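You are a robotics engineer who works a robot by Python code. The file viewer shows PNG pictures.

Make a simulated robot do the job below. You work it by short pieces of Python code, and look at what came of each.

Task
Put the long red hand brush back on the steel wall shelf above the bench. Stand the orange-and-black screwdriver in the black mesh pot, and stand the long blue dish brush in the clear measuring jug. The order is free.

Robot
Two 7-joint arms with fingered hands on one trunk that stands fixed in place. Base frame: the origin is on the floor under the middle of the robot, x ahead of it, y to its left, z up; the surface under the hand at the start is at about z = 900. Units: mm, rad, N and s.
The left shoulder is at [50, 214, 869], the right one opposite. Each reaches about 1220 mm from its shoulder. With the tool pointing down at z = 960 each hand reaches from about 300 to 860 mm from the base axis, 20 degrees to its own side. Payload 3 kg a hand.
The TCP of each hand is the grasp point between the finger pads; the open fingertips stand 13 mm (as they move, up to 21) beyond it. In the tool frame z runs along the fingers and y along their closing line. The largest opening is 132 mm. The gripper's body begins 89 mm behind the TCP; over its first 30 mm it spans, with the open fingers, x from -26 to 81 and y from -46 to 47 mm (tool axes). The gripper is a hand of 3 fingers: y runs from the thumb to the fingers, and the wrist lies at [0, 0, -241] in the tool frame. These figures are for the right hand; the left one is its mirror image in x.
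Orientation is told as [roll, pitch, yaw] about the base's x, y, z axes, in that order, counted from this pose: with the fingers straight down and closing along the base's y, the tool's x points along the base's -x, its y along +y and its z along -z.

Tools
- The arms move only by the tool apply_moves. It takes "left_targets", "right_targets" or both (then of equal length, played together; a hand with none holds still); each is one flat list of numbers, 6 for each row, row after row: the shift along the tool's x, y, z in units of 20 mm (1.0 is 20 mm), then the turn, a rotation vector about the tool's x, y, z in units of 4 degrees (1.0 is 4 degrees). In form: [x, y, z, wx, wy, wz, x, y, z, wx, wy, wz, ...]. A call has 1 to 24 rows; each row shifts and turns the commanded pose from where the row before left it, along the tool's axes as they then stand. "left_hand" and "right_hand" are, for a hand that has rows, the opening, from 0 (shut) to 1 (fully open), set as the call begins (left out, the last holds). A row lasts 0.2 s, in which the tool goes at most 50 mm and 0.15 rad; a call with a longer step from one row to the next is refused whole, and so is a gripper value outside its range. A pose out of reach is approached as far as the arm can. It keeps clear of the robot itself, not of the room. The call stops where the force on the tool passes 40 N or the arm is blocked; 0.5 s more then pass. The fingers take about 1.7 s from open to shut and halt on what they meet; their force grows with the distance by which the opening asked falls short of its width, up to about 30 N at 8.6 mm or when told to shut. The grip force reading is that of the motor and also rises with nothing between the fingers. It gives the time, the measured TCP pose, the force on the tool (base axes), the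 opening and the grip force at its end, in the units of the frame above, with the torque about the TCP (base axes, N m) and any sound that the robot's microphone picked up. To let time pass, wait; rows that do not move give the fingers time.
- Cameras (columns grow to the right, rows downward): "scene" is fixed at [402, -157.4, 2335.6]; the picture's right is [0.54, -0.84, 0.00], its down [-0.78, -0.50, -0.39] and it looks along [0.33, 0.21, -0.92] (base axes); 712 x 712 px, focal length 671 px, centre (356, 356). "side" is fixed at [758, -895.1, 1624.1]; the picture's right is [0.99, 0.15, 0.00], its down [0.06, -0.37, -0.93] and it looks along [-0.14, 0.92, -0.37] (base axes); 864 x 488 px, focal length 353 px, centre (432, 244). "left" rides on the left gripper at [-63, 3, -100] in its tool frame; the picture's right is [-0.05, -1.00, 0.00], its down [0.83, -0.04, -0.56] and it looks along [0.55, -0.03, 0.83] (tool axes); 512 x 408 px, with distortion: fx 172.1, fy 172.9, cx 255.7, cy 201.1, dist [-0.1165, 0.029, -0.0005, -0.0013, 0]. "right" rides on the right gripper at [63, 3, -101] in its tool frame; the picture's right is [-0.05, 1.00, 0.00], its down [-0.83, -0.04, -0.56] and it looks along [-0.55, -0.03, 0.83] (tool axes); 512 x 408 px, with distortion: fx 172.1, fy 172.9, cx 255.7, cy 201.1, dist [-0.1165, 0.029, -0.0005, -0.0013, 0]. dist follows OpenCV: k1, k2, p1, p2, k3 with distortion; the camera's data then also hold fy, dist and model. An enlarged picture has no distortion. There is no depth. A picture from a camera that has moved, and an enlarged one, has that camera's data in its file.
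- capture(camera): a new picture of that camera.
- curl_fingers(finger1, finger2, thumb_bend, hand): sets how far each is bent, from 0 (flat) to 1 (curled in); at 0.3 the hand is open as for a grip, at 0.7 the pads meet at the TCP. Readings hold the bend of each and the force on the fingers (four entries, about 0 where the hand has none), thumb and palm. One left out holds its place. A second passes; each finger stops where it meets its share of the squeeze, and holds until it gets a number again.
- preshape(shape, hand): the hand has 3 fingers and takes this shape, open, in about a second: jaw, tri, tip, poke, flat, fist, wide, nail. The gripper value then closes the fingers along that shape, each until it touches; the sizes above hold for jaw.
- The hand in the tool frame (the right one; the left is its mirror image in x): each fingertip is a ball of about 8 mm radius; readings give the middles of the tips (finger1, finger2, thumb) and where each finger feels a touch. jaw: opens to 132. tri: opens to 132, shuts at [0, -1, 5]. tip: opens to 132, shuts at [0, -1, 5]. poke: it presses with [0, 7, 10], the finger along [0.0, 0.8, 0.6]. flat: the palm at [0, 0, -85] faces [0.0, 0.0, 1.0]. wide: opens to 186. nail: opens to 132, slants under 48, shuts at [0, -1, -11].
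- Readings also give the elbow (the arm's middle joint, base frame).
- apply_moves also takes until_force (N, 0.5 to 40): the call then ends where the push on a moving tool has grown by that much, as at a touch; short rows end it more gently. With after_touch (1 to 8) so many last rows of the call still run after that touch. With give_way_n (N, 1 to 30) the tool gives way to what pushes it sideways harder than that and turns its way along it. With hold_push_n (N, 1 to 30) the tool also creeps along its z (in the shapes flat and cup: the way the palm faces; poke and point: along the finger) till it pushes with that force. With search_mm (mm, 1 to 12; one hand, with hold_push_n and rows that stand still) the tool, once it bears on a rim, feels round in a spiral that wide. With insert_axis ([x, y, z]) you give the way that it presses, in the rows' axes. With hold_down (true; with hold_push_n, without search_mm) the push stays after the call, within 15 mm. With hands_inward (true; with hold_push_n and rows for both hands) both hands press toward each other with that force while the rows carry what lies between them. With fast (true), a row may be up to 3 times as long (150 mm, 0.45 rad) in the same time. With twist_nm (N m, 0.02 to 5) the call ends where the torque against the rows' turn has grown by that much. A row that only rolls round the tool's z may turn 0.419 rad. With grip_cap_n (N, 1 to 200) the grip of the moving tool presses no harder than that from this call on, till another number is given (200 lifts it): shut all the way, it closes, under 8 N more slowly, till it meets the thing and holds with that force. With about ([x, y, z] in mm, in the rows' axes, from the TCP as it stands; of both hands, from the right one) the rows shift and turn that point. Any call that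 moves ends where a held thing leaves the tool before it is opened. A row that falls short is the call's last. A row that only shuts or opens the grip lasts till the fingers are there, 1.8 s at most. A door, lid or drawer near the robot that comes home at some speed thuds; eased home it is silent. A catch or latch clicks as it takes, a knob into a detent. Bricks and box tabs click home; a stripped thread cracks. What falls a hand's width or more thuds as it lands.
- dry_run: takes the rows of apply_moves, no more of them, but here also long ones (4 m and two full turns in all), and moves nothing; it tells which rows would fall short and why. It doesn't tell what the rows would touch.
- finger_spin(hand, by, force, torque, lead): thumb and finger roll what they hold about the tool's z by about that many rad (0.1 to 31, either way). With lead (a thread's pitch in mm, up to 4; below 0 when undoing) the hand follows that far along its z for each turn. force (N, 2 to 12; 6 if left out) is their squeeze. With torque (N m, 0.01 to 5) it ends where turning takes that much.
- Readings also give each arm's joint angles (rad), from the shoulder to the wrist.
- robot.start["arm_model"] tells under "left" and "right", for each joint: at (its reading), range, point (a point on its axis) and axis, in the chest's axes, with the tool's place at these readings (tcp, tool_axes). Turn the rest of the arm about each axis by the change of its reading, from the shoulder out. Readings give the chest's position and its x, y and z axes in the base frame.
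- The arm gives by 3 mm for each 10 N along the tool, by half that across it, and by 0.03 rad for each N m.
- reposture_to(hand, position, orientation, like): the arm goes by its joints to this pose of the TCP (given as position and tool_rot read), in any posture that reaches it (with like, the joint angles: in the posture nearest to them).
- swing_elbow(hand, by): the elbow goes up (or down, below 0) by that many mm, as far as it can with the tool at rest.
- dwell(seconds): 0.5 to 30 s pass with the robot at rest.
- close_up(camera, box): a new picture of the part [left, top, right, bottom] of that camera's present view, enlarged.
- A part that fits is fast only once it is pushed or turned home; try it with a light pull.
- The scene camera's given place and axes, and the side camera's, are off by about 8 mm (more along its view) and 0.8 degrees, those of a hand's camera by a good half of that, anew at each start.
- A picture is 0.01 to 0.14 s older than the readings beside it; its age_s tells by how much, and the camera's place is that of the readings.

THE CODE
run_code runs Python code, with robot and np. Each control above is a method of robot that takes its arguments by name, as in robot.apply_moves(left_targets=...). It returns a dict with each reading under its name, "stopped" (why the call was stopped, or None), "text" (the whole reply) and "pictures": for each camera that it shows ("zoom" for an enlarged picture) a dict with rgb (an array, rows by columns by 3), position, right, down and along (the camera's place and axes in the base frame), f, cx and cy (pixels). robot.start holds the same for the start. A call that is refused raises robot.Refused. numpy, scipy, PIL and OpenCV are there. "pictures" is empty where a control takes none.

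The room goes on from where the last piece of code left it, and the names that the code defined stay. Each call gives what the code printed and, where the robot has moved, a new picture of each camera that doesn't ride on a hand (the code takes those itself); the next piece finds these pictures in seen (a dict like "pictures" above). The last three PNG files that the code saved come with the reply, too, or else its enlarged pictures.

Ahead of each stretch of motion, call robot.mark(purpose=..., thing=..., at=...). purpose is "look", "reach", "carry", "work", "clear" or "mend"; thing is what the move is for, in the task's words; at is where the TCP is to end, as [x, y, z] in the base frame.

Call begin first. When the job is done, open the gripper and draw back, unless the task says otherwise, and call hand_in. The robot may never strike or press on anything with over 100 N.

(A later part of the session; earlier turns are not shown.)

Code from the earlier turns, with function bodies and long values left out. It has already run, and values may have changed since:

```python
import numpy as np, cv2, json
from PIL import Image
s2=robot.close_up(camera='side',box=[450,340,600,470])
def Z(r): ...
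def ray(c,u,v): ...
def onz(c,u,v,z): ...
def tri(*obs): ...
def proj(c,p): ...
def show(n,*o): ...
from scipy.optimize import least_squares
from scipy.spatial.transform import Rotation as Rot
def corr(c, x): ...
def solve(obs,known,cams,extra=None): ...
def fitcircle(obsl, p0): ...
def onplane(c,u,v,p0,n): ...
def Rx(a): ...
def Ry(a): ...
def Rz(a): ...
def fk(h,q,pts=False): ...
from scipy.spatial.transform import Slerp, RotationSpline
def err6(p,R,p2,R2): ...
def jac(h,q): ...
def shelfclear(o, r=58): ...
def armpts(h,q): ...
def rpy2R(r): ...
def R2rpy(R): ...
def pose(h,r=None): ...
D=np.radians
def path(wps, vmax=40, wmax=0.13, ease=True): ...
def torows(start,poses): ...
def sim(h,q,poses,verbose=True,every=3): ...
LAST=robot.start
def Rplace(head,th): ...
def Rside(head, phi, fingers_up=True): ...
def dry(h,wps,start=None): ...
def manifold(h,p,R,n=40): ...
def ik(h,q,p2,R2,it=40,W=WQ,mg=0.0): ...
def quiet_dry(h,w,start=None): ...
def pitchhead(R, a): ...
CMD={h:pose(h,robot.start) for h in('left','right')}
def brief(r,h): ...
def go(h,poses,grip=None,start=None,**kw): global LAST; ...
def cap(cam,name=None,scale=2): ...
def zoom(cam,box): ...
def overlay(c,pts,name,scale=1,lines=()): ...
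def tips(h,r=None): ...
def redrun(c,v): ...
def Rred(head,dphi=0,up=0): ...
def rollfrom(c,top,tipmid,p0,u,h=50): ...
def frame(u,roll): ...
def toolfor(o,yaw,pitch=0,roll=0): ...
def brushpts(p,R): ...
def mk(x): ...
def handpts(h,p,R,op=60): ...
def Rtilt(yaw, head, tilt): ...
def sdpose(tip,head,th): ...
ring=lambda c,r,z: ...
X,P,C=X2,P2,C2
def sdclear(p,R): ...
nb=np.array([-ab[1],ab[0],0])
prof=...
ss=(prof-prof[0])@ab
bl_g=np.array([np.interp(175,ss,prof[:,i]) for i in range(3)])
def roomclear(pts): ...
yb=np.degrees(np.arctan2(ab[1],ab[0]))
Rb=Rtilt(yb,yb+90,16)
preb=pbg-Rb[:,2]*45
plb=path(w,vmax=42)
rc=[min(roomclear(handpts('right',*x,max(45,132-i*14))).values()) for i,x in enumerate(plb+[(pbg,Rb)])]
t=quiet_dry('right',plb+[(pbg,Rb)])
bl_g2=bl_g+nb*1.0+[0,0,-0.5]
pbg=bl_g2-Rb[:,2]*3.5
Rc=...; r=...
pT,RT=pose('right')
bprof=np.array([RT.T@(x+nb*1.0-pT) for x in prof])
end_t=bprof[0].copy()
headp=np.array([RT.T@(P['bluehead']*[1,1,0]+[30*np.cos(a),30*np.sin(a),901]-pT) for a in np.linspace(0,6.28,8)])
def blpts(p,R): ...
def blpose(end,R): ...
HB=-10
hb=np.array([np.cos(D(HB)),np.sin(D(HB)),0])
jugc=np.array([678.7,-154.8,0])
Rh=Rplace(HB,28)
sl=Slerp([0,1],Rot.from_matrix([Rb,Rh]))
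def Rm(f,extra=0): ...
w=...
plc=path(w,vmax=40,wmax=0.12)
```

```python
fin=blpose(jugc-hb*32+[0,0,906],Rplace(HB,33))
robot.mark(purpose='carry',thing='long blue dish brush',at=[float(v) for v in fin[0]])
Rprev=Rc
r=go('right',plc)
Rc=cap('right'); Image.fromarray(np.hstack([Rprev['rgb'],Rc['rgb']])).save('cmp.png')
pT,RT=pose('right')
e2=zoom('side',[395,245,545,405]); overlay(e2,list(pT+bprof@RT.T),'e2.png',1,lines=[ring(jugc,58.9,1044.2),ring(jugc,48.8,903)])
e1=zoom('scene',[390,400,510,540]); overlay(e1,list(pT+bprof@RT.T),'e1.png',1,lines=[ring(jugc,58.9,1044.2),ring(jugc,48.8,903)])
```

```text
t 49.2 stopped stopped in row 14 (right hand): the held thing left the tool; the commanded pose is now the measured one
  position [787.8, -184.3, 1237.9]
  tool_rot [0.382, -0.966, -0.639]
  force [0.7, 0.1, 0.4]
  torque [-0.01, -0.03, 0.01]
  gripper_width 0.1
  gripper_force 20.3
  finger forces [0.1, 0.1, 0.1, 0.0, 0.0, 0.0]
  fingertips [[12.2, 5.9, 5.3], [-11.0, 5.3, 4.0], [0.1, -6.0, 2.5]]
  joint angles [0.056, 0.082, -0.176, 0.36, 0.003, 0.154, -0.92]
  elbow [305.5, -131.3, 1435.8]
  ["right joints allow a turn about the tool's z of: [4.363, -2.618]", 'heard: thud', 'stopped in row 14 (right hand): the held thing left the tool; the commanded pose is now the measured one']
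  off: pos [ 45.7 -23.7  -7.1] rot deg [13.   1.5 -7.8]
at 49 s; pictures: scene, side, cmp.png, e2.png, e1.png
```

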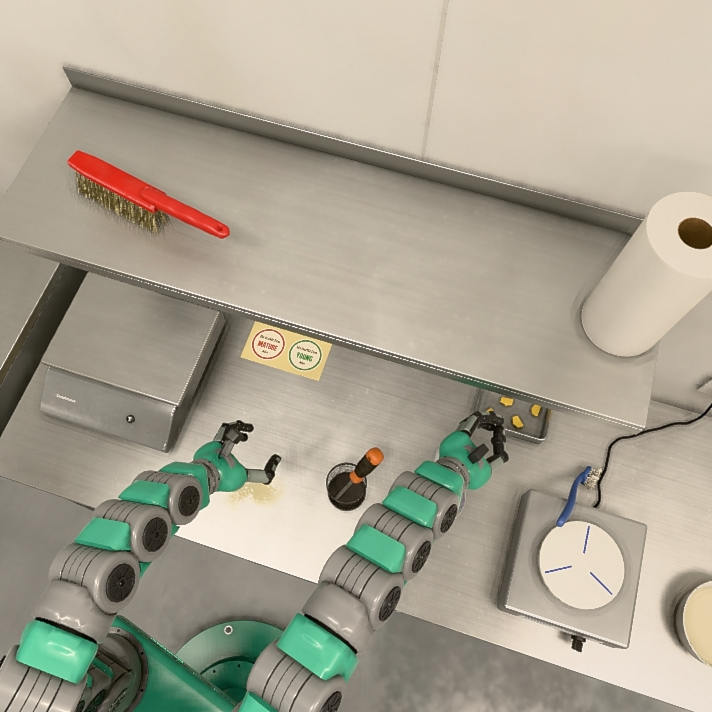

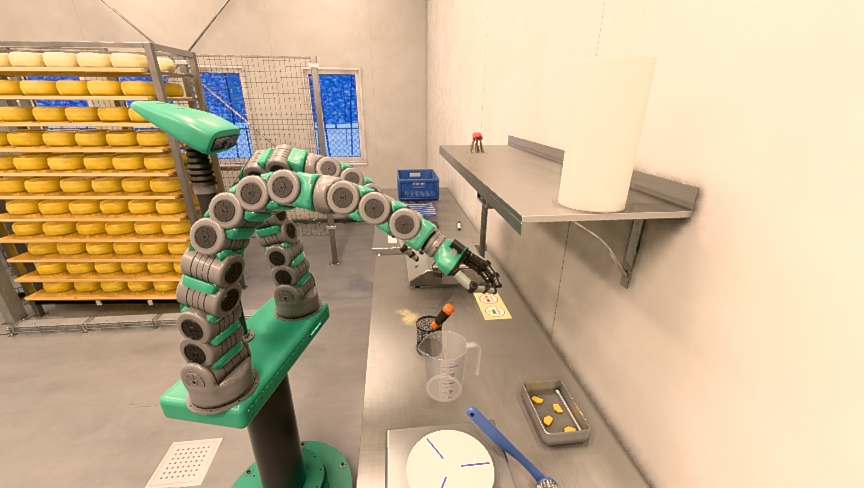

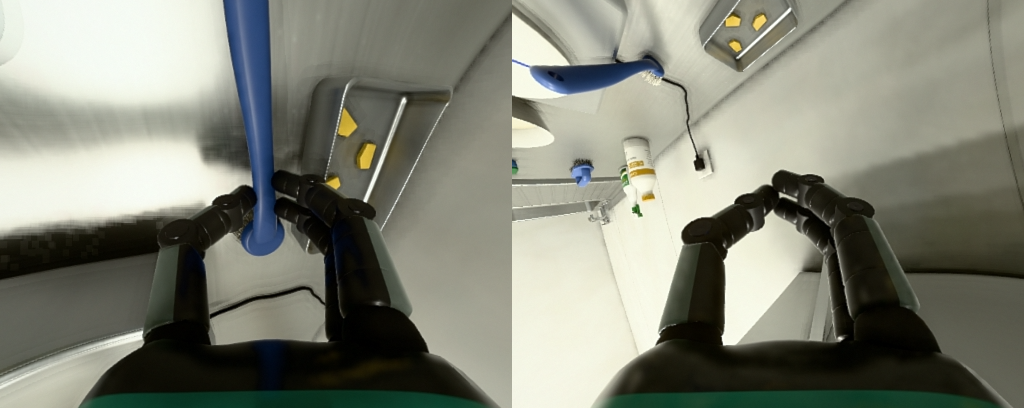

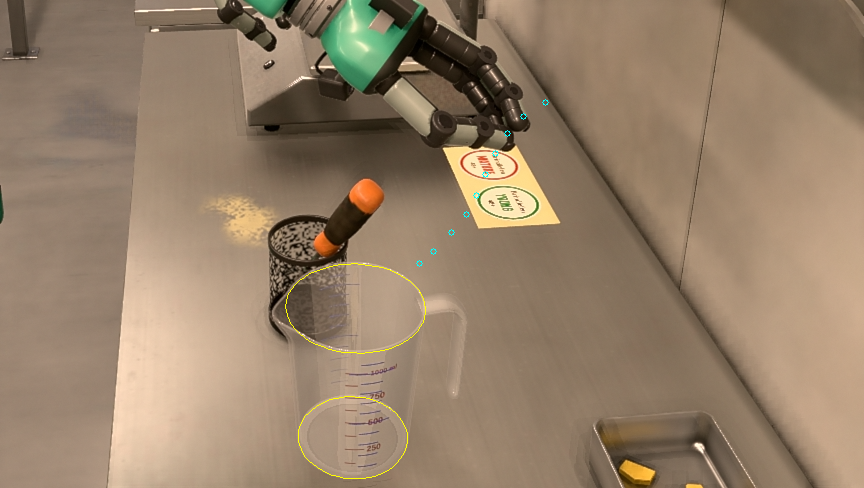

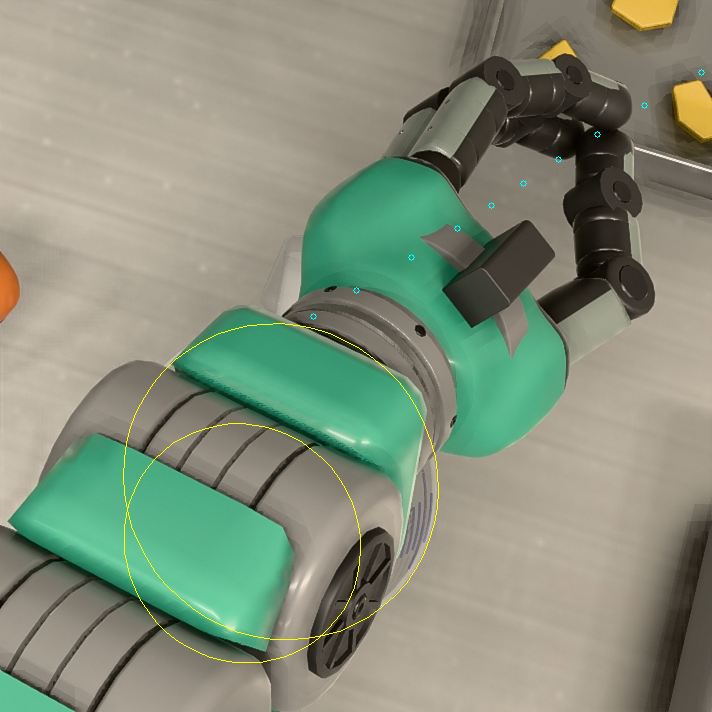

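```python
f1=zoom('scene',[525,440,635,550]); f2=zoom('side',[445,385,585,488]); f3=zoom('right',[0,25,185,135])
for n,e in (('f1',f1),('f2',f2)): Image.fromarray(e['rgb']).save(n+'.png')
Image.fromarray(f3['rgb']).resize((1024,820),Image.LANCZOS).save('f3.png')
```

```text
at 49 s; pictures: f1.png, f2.png, f3.png
```

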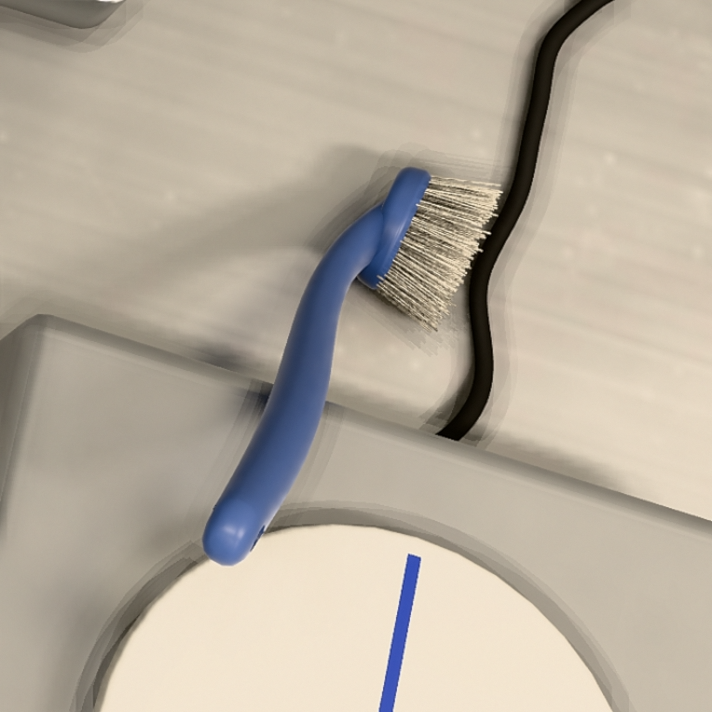

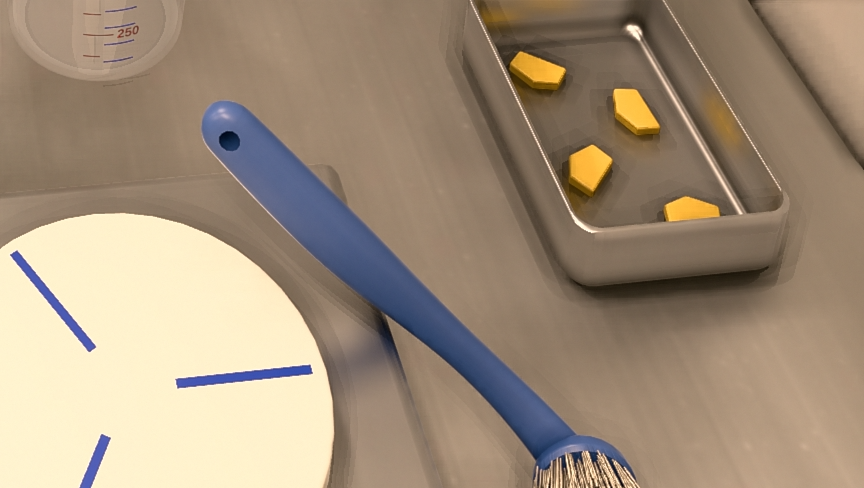

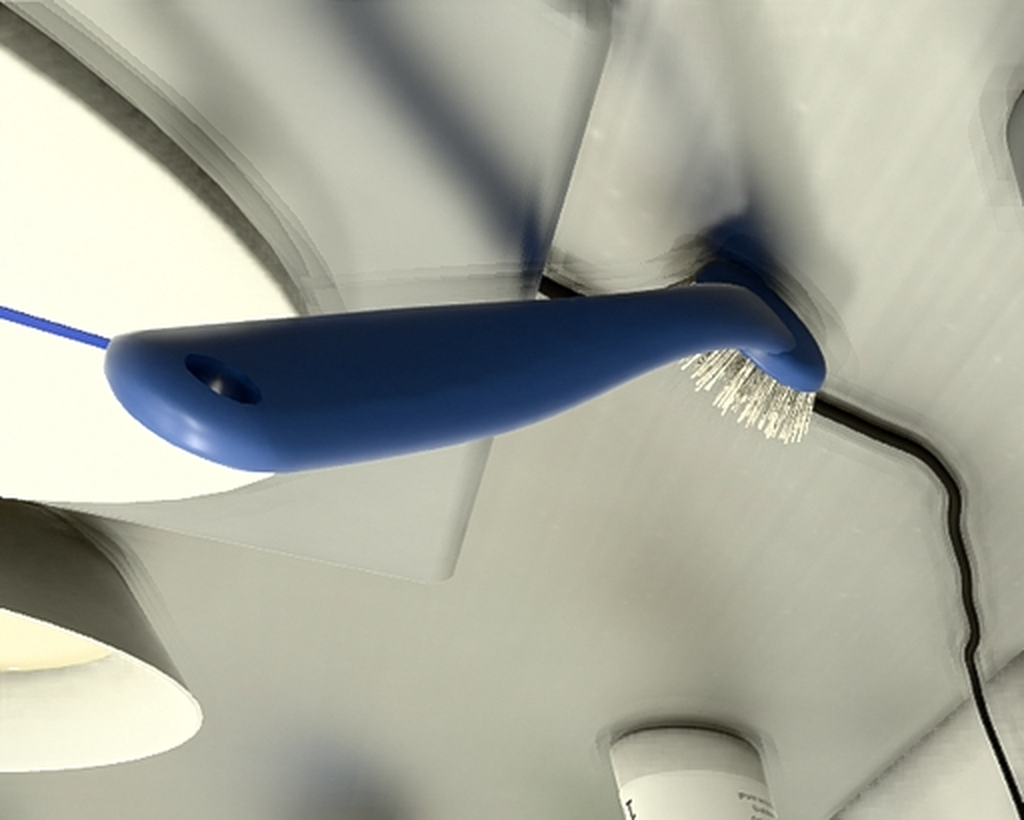

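```python
def bluemask(c):
    im=c['rgb'].astype(int); return (im[...,2]>im[...,0]+14)&(im[...,2]>im[...,1]+4)
hu=show('hole under',(f2,230,141),(f1,260,537)); ht=show('hole top',(f3,111.5,189.5),(f1,216,508))
# fit the known profile (length s, height h) rigidly to centre-line picks
prof_b=np.c_[ss,np.zeros(len(ss)),prof[:,2]-prof[0,2]]
from scipy.interpolate import interp1d
fine=interp1d(ss,prof_b,axis=0,kind='cubic')(np.linspace(0,ss[-1],150))
def centre(c,mask,a,b):
    k=np.linspace(0,1,400); pts=np.array(a)[None]*(1-k[:,None])+np.array(b)[None]*k[:,None]
    m=mask[pts[:,1].astype(int),pts[:,0].astype(int)]; i=np.where(m)[0]; return (pts[i[0]]+pts[i[-1]])/2+0.5,np.linalg.norm(pts[i[0]]-pts[i[-1]])
pk=[]
m1=bluemask(f1)
for u,v in ((243,505),(265,470),(283,435),(298,395),(308,350),(322,300)):
    c_,w_=centre(f1,m1,(u-42,v-17),(u+42,v+17)); pk.append((f1,c_)); print('f1',c_,w_)
pk+= [(f2,np.array(x,float)) for x in ((250,153),(290,197),(330,237),(380,281),(430,322),(480,368),(525,417))]
m3=bluemask(f3)
for u in (135,170,210,250,290,330):
    c_,w_=centre(f3,m3,(u-5,146 if u>262 else 140),(u+5,245)); pk.append((f3,c_)); print('f3',c_,w_)
def res(x):
    R=Rot.from_rotvec(x[3:]).as_matrix(); W=x[:3]+fine@R.T; r=[]
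    for c,uv in pk:
        o,d=ray(c,*uv); r.append(np.linalg.norm(np.cross(W-o,d),axis=1).min())
    r+=list(x[:3]+R@np.array([10,0,0])-(hu+ht)/2)
    o,d=ray(f1,398,226); r+=list(0.5*np.cross(x[:3]+R@np.array([222,0,17])-o,d))
    return np.array(r)
R0_=np.array([[0.7,0,-0.7],[0.7,0,0.7],[0,1,0]]).T; R0_[:,1]=np.cross(R0_[:,2],R0_[:,0])
s=least_squares(res,np.r_[(hu+ht)/2,Rot.from_matrix(R0_).as_rotvec()],diff_step=1e-4,x_scale=[5,5,5,.03,.03,.03]); print(s.x[:3],np.round(s.fun,1))
Bp=s.x[:3]; BR=Rot.from_rotvec(s.x[3:]).as_matrix(); print(np.round(BR,3).tolist())
W=Bp+prof_b@BR.T; print(np.c_[ss,W])
overlay(f1,list(W),'f1.png'); overlay(f2,list(W),'f2.png'); overlay(f3,list(W),'f3.png',2)
show('tt corner',(f1,44,318),(f2,330,167)); show('t1o',(f1,414,556),(f2,311,370)); print(P['t1o'])
```

```text
hole under [ 759.1 -382.8 1065. ] [0.2 0.2]
hole top [ 761.  -369.2 1061.1] [0.1 0.1]
f1 [247.5 507.1] 53.82696841970076
f1 [268.9 471.9] 55.18967648095907
f1 [286.  436.5] 52.918496378862024
f1 [300.4 396.3] 51.555788317603735
f1 [311.  351.5] 46.10495607257076
f1 [324.  301.1] 37.474471684601845
f3 [136.3 201.4] 72.16718432275707
f3 [170.7 195.5] 74.01762494641748
f3 [210.3 190.9] 68.99500039648201
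f3 [249.7 185. ] 62.91498120445486
f3 [288.5 176. ] 52.86917037554721
f3 [327.5 166.1] 36.90866611123108
[ 752.  -372.1 1069.6] [ 0.3  1.2  2.4  2.9  1.3  0.3  1.2  1.4  1.2  0.1  0.4  0.7  2.   1.2
  0.3  0.4  0.9  1.8  2.6 -0.7  1.8  0.1  0.5 -0.3  0.2]
[[0.728, -0.685, 0.031], [-0.214, -0.185, 0.959], [-0.651, -0.705, -0.281]]
[[   0.   752.  -372.1 1069.6]
 [  24.   769.5 -378.1 1054.3]
 [  55.9  792.8 -384.2 1033.3]
 [  83.4  812.9 -387.4 1014.5]
 [ 106.1  829.5 -387.6  998.5]
 [ 128.9  846.4 -385.8  981.6]
 [ 151.6  863.1 -385.4  965.3]
 [ 174.3  879.7 -386.3  949.4]
 [ 197.3  896.5 -390.5  934.2]
 [ 221.   913.6 -398.9  919.7]]
tt corner [ 806.  -312.4  981. ] [0.7 0.7]
t1o [ 795.4 -434.1 1007.9] [0.2 0.2]
[ 795.5 -434.3 1008.5]
at 49 s; pictures: f1.png, f2.png, f3.png
```

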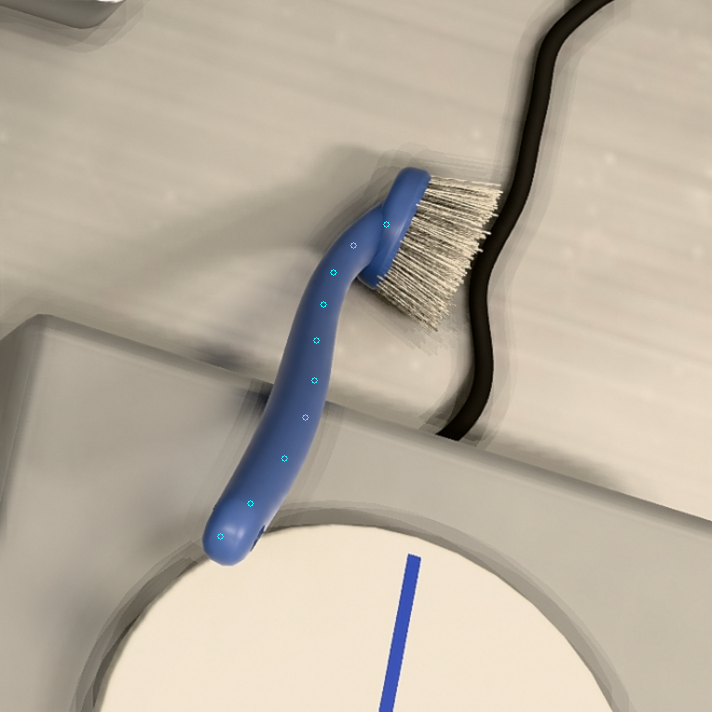

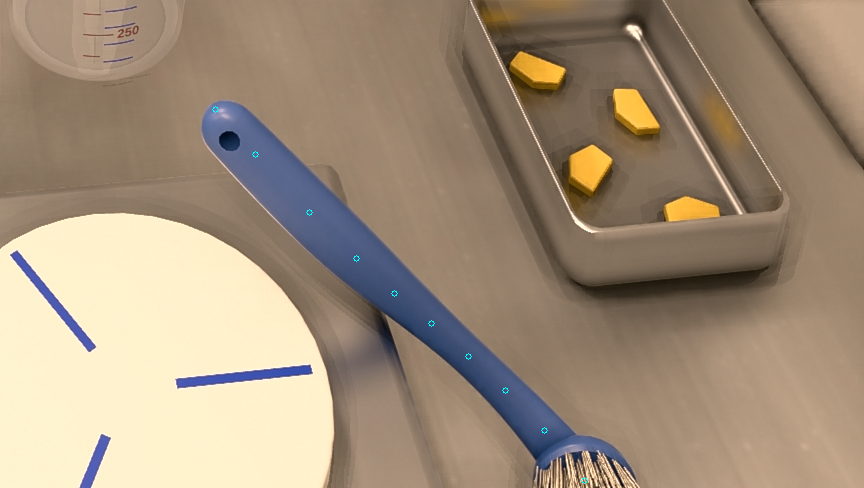

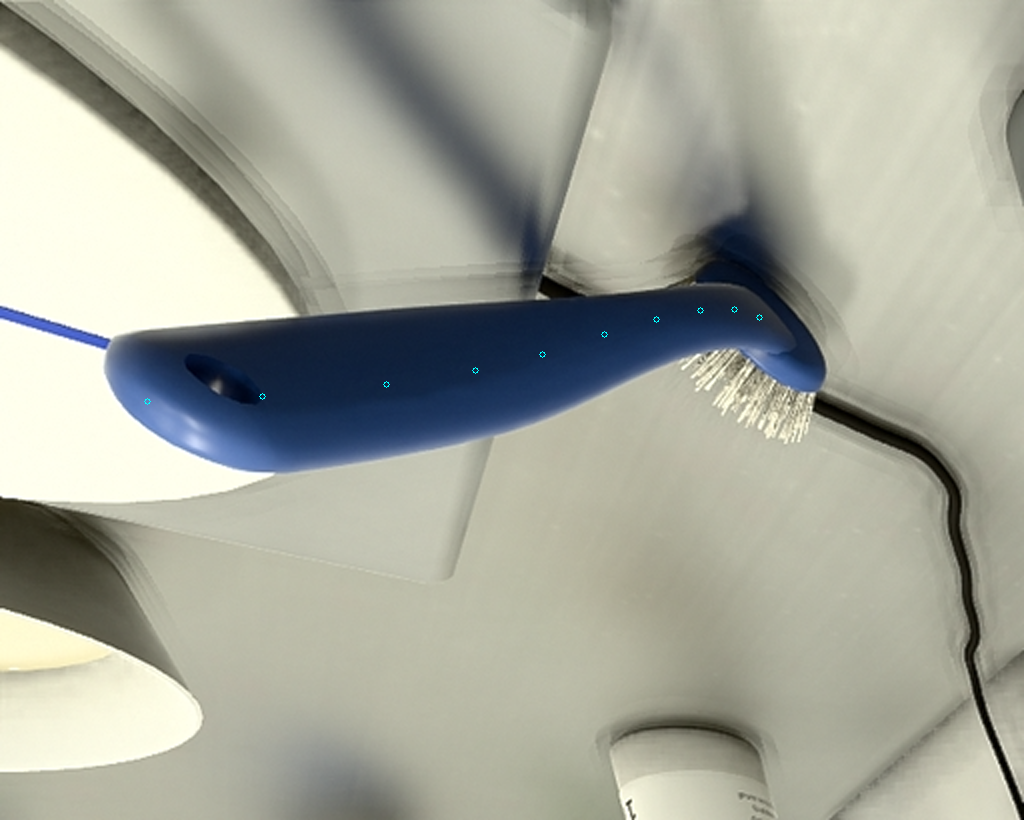

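```python
za=BR[:,0].copy(); ya=BR[:,2].copy(); Rin=np.array([np.cross(ya,za),ya,za]).T; print(np.round(Rin,2).tolist(),R2rpy(Rin).round(2).tolist())
def bpt(s): return np.array([np.interp(s,ss,W[:,i]) for i in range(3)])
gp=bpt(50); pin=gp-za*4.5
pre=pin-za*68
CMD['right']=pose('right')
w=[CMD['right'],(pin-za*115+[0,22,12],Slerp([0,1],Rot.from_matrix([CMD['right'][1],Rin]))(0.85).as_matrix()),(pre,Rin)]
pl=path(w,vmax=38,wmax=0.12)
q=sim('right',LAST['right_joint angles'],pl+[(pin,Rin)],every=2)
dense=np.array([bpt(s) for s in np.arange(0,220,5)])
for x in pl+[(pin,Rin)]:
    hp=handpts('right',*x,46); print(roomclear(hp),'brush',round(np.linalg.norm(hp[:,None]-dense[None],axis=2).min()))
t=quiet_dry('right',pl+[(pin,Rin)]); print(t)
if t.startswith('every'):
    robot.mark(purpose='mend',thing='long blue dish brush',at=[float(v) for v in pin])
    r=go('right',pl,grip=0.35)
    Rc=cap('right'); overlay(Rc,list(W)+tips('right'),'R1.png',2)
    zc=zoom('right',[170,110,340,270]); overlay(zc,list(W)+tips('right'),'o1.png',2)
    f2=zoom('side',[415,350,575,488]); overlay(f2,list(W)+tips('right'),'f2.png')
```

```text
[[-0.68, 0.03, 0.73], [-0.18, 0.96, -0.21], [-0.7, -0.28, -0.65]] [-0.41, -0.78, 0.26]
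0 [ 775.5 -194.3 1233. ] [0.05, 0.07, -0.16, 0.38, -0.01, 0.15, -0.97] err 0.0 0.0 shelf 95 elbow [ 295.1 -138.8 1437.1]
2 [ 732.1 -239.7 1206.9] [0.05, 0.04, -0.11, 0.43, -0.07, 0.12, -1.17] err 0.0 0.0 shelf 145 elbow [ 266.6 -170.9 1445.5]
4 [ 705.7 -294.4 1166. ] [0.1, 0.03, -0.05, 0.46, -0.18, 0.1, -1.37] err 0.0 0.0 shelf 195 elbow [ 260.7 -210.3 1441.1]
6 [ 705.8 -346.  1114.8] [0.17, 0.05, -0.02, 0.48, -0.29, 0.07, -1.51] err 0.0 0.0 shelf 235 elbow [ 283.7 -246.  1422.9]
8 [ 735.7 -367.5 1084.4] [0.2, 0.09, -0.01, 0.46, -0.32, 0.06, -1.55] err 0.0 0.0 shelf 237 elbow [ 322.1 -261.6 1402.7]
9 [ 785.2 -382.1 1040.1] [0.21, 0.14, -0.02, 0.43, -0.32, 0.04, -1.54] err 0.0 0.0 shelf 238 elbow [ 377.7 -274.1 1366.7]
rows 10 min shelf clear 95
{'jug': 175, 'jh': 187, 'tt': 227, 'tray': 299, 'sd': 177} brush 212
{'jug': 166, 'jh': 177, 'tt': 214, 'tray': 297, 'sd': 191} brush 190
{'jug': 147, 'jh': 166, 'tt': 195, 'tray': 295, 'sd': 188} brush 164
{'jug': 129, 'jh': 160, 'tt': 174, 'tray': 292, 'sd': 193} brush 137
{'jug': 114, 'jh': 162, 'tt': 149, 'tray': 285, 'sd': 205} brush 110
{'jug': 102, 'jh': 161, 'tt': 115, 'tray': 276, 'sd': 221} brush 84
{'jug': 90, 'jh': 163, 'tt': 81, 'tray': 261, 'sd': 240} brush 59
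{'jug': 87, 'jh': 161, 'tt': 59, 'tray': 236, 'sd': 251} brush 38
{'jug': 89, 'jh': 160, 'tt': 49, 'tray': 223, 'sd': 257} brush 33
{'jug': 108, 'jh': 163, 'tt': 4, 'tray': 163, 'sd': 280} brush 31
every row is in reach
t 51.8 stopped None
  position [733.4, -367.0, 1082.2]
  tool_rot [-0.402, -0.782, 0.258]
  force [-0.4, 0.1, -0.1]
  torque [-0.05, 0.0, -0.01]
  gripper_width 46.7
  gripper_force 0.2
  finger forces [0.1, 0.0, 0.0, 0.0, 0.1, 0.0]
  fingertips [[12.0, 30.8, 5.5], [-11.9, 31.1, 4.6], [0.2, -31.7, 3.7]]
  joint angles [0.185, 0.089, 0.003, 0.463, -0.419, 0.063, -1.477]
  elbow [321.8, -267.6, 1402.8]
  ["right joints allow a turn about the tool's z of: [5.76, -2.094]"]
  off: pos [-2.3  0.5 -2.2] rot deg [ 0.2  0.1 -0.1]
at 52 s; pictures: scene, side, R1.png, o1.png, f2.png
```

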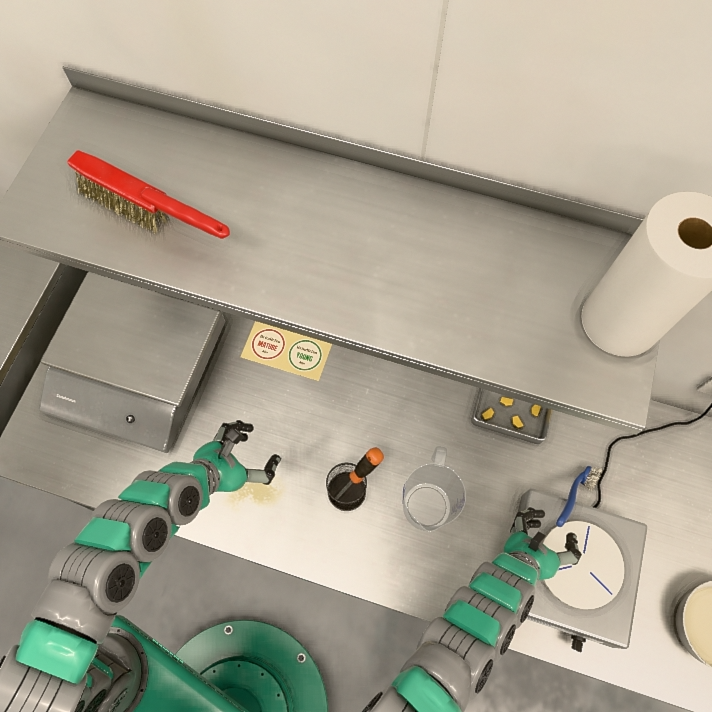

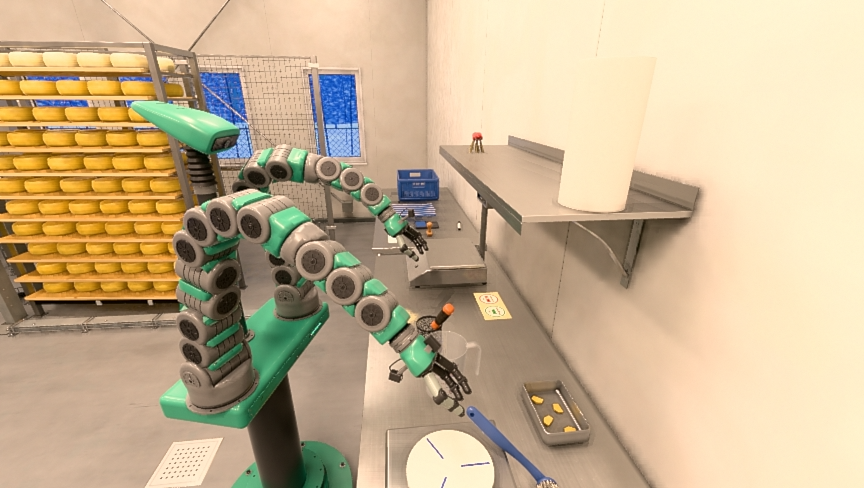

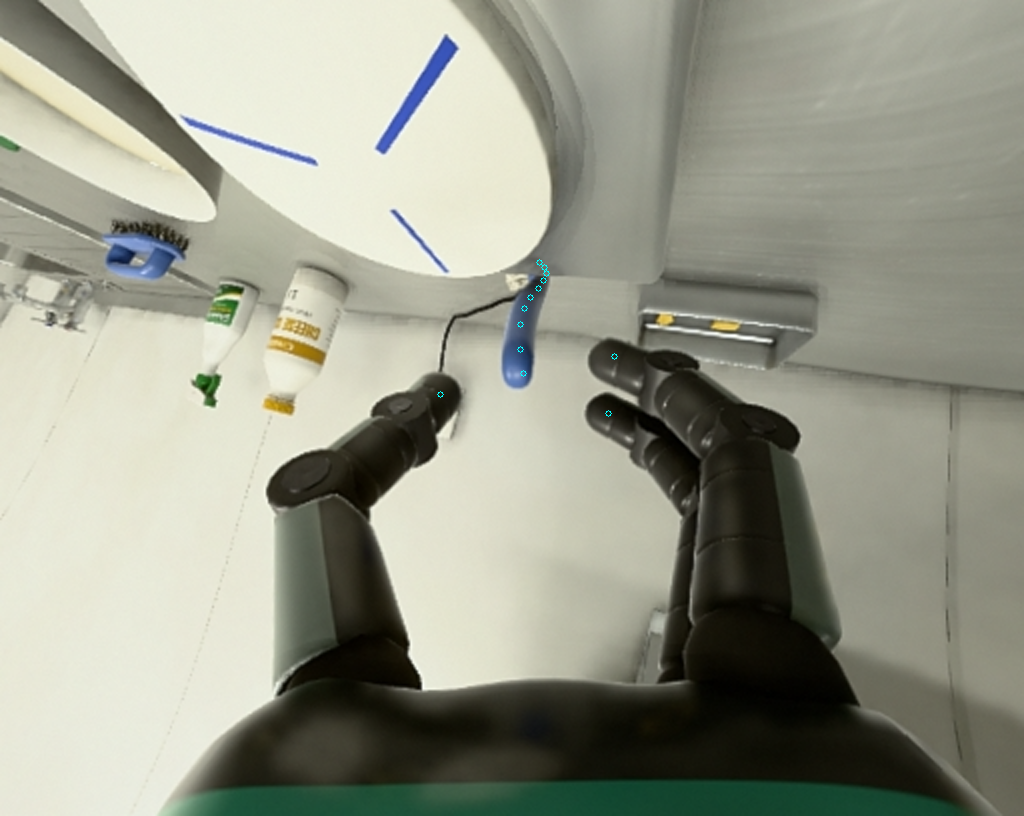

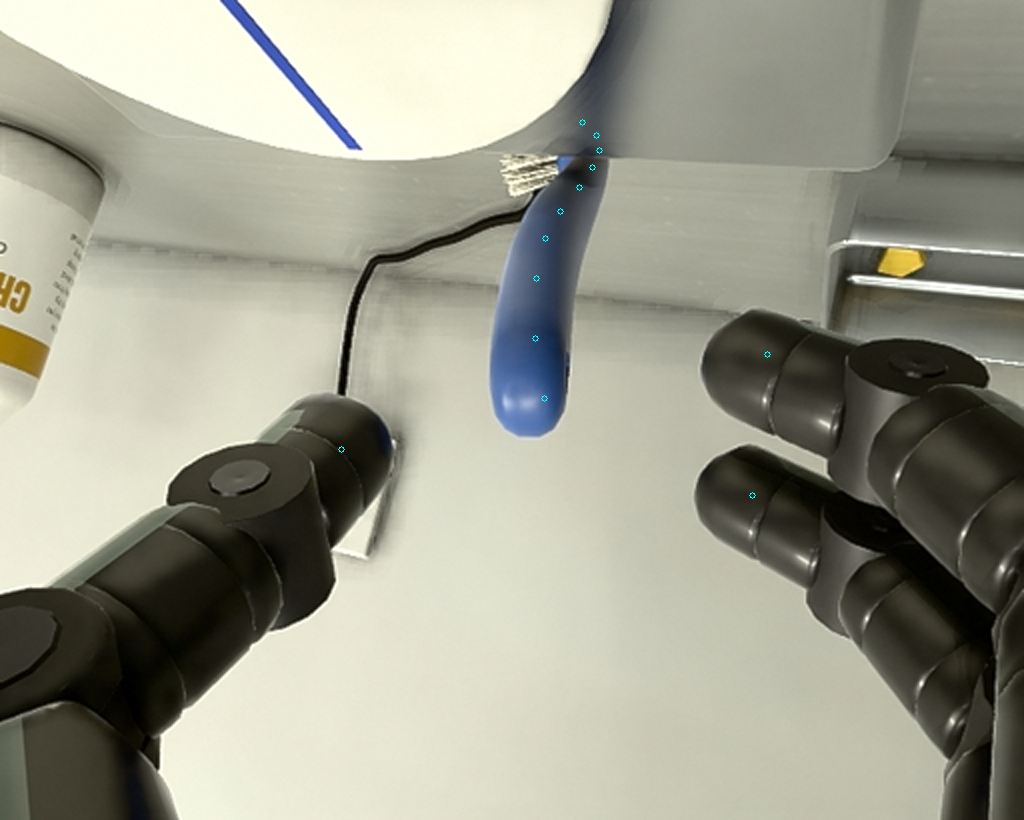

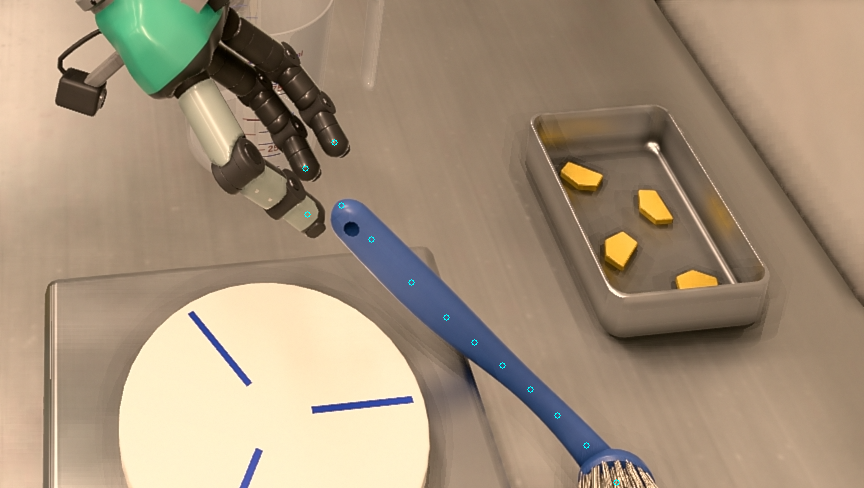

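```python
comp=np.array([2.0,-0.4,1.8])
r=go('right',path([CMD['right'],(pin+comp,Rin)],vmax=24))
pT,RT=pose('right'); print('handle point in tool',RT.T@(gp-pT))
zc=zoom('right',[170,110,340,300]); overlay(zc,list(W)+tips('right'),'o1.png',2)
f2=zoom('side',[445,385,545,470]); overlay(f2,list(W)+tips('right'),'f2.png')
f1=zoom('scene',[530,465,610,545]); overlay(f1,list(W)+tips('right'),'f1.png')
```

```text
t 53.1 stopped None
  position [786.3, -382.9, 1041.3]
  tool_rot [-0.398, -0.784, 0.255]
  force [-0.7, 0.5, -1.6]
  torque [0.01, -0.02, -0.04]
  gripper_width 46.7
  gripper_force 0.0
  finger forces [0.0, 0.0, 0.1, 0.0, 0.0, 0.1]
  fingertips [[12.0, 30.8, 5.5], [-11.9, 31.1, 4.6], [0.2, -31.7, 3.7]]
  joint angles [0.197, 0.145, 0.0, 0.428, -0.426, 0.052, -1.468]
  elbow [376.7, -278.4, 1368.2]
  ["right joints allow a turn about the tool's z of: [5.585, -2.094]"]
  off: pos [-0.9 -0.4 -0.6] rot deg [ 0.4  0.  -0.1]
handle point in tool [1.5 1.1 4.3]
at 53 s; pictures: scene, side, o1.png, f2.png, f1.png
```

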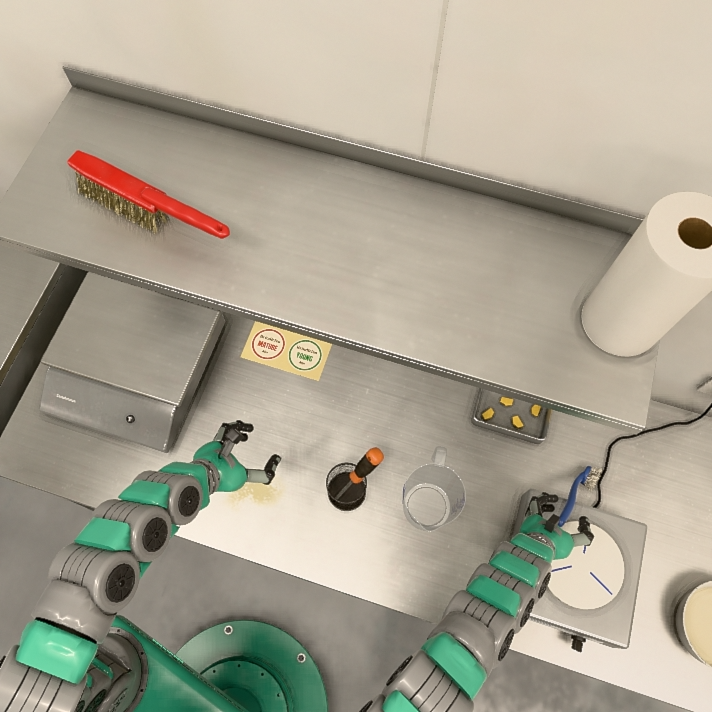

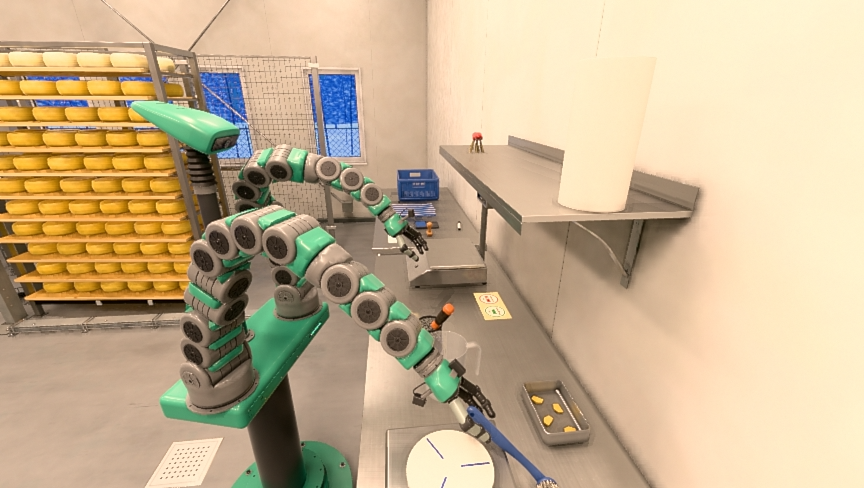

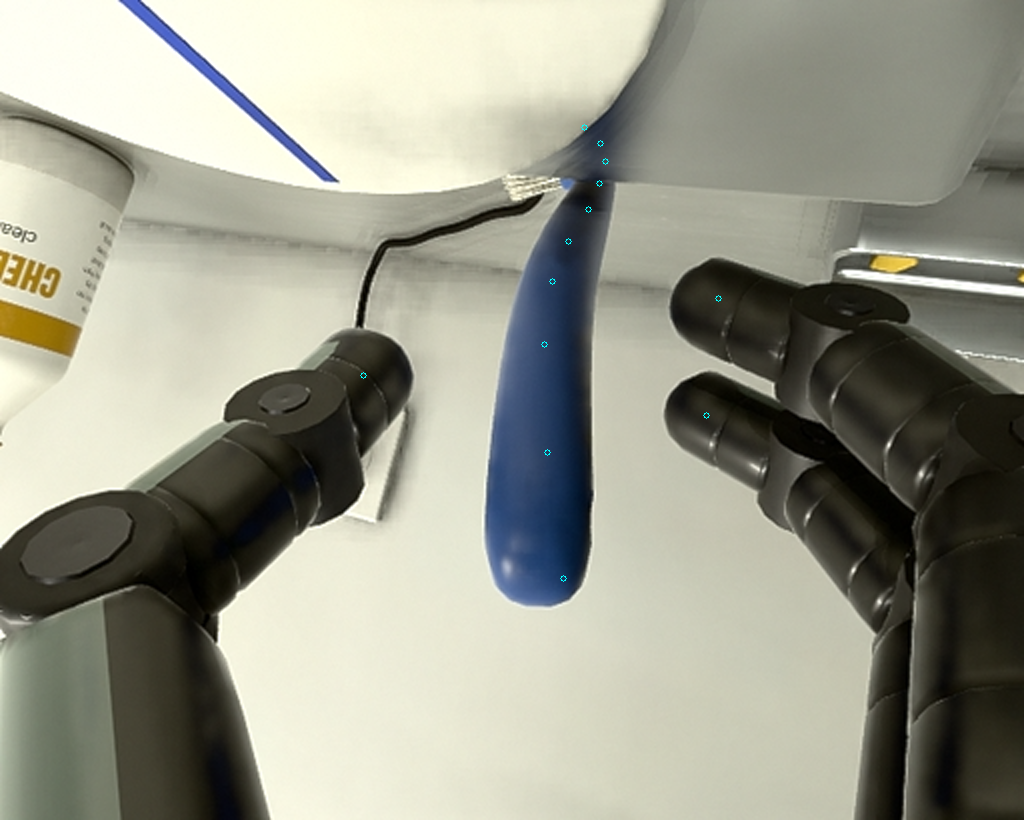

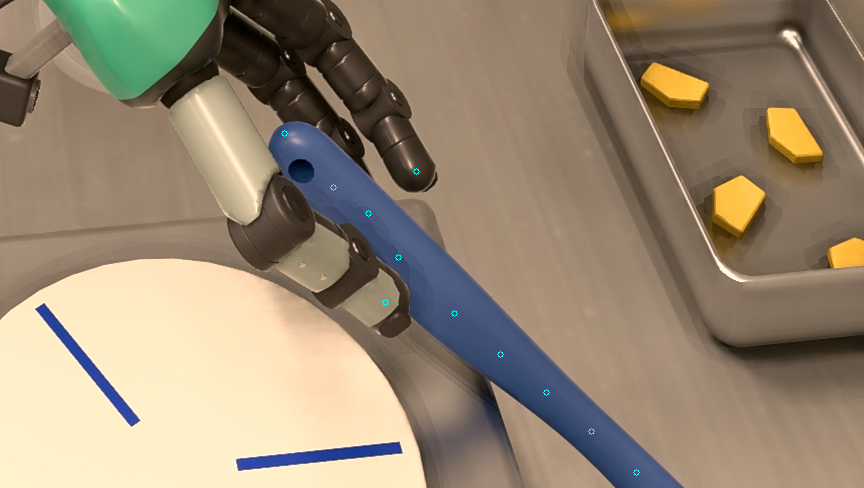

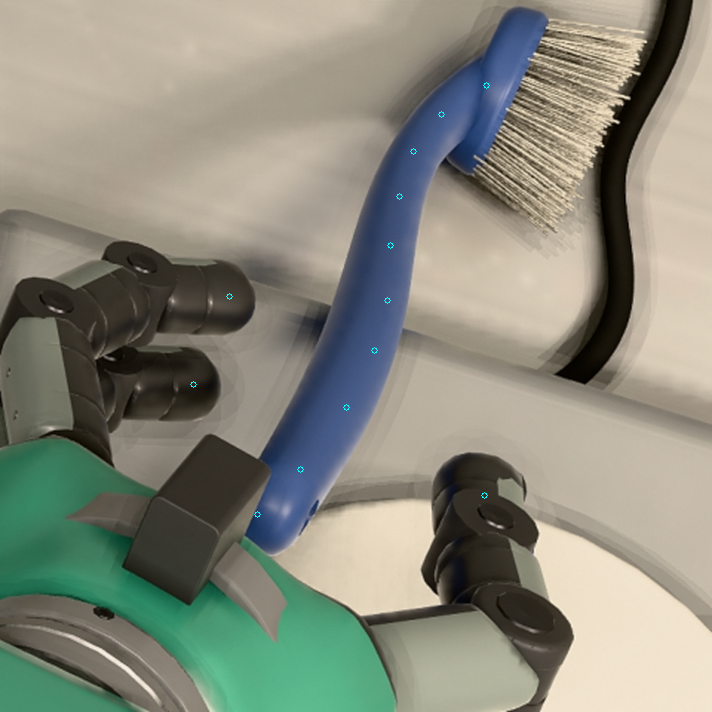

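```python
def sil(c,p,d,half=70):
    u=proj(c,p); e=proj(c,p+d*5)-u; e/=np.linalg.norm(e); n=np.array([-e[1],e[0]])
    m=bluemask(c); ks=[k for k in np.arange(-half,half,.25) if 0<=int(u[1]+k*n[1])<m.shape[0] and m[int(u[1]+k*n[1]),int(u[0]+k*n[0])]]
    cen=u+n*(ks[0]+ks[-1])/2; dep=(p-c['position'])@c['along']
    o,dr=ray(c,*cen); o2,dr2=ray(c,*(cen+e*10)); N=np.cross(dr,dr2); N/=np.linalg.norm(N)
    return N,N@o,(ks[-1]-ks[0])*dep/c['f']
f2old=corr(Z(s2),X['side'])
f2b={**f2}; 
for s_ in (35,50,65,80):
    p=bpt(s_); d=bpt(s_+5)-bpt(s_-5); d/=np.linalg.norm(d); A=[];b=[];ws=[]
    for c,half in ((f1,70),(zc,40),(f3,50))+(((f2,55),) if s_>70 else ()):
        N,k,w_=sil(c,p,d,half); A.append(N); b.append(k); ws.append(round(w_,1))
    A.append(d); b.append(d@p); A=np.array(A); b=np.array(b); x=np.linalg.lstsq(A,b,rcond=None)[0]
    print(s_,'in tool',RT.T@(x-pT),'model',RT.T@(p-pT),'res',A@x-b,'widths',ws,[np.round(RT.T@a,2).tolist() for a in A[:-1]])
```

```text
35 in tool [  0.7   0.6 -10.7] model [  1.5   0.8 -10.7] res [ 1.   1.1  0.2 -0. ] widths [np.float64(15.9), np.float64(14.0), np.float64(31.5)] [[0.17, -0.98, 0.02], [-0.0, 1.0, -0.01], [-0.86, -0.51, 0.01]]
50 in tool [0.8 1.6 4.3] model [1.5 1.1 4.3] res [ 1.1  1.2  0.2 -0. ] widths [np.float64(16.4), np.float64(13.8), np.float64(32.7)] [[0.17, -0.98, 0.02], [0.0, 1.0, -0.02], [-0.86, -0.51, 0.01]]
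65 in tool [ 0.9  3.2 19.2] model [ 1.5  2.1 19.3] res [ 1.2  1.1 -0.1 -0. ] widths [np.float64(16.0), np.float64(13.7), np.float64(33.3)] [[0.04, -0.99, 0.1], [-0.13, 0.99, -0.1], [-0.88, -0.47, 0.05]]
80 in tool [ 0.9  5.  34.1] model [ 1.5  3.6 34.3] res [ 1.5  1.1 -0.5 -0.3 -0. ] widths [np.float64(15.7), np.float64(14.2), np.float64(33.2), np.float64(23.2)] [[0.01, -0.99, 0.12], [-0.16, 0.98, -0.12], [-0.89, -0.46, 0.05], [0.9, -0.43, 0.05]]
at 53 s; pictures: none, as the robot has not moved
```

```python
r=go('right',[CMD['right']],grip=0.0,grip_cap_n=16)
pT,RT=pose('right')
zc=zoom('right',[170,110,340,300]); overlay(zc,list(W)+tips('right'),'o1.png',2)
f2=zoom('side',[445,385,545,470]); overlay(f2,list(W)+tips('right'),'f2.png')
f1=zoom('scene',[530,465,610,545]); overlay(f1,list(W)+tips('right'),'f1.png')
```

```text
t 55.0 stopped None
  position [786.2, -382.8, 1041.6]
  tool_rot [-0.4, -0.784, 0.255]
  force [-0.3, -0.2, -0.1]
  torque [-0.02, -0.01, -0.04]
  gripper_width 10.4
  gripper_force 0.0
  finger forces [0.1, 0.4, 0.0, 0.0, 0.5, 0.0]
  fingertips [[12.5, 16.5, 5.9], [-11.1, 13.2, 6.0], [-0.3, -14.8, 4.9]]
  joint angles [0.199, 0.145, -0.002, 0.428, -0.424, 0.051, -1.466]
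  elbow [376.7, -278.4, 1368.2]
  ["right joints allow a turn about the tool's z of: [5.585, -2.094]"]
  off: pos [-1.  -0.3 -0.3] rot deg [ 0.3 -0.  -0.2]
at 55 s; pictures: scene, side, o1.png, f2.png, f1.png
```

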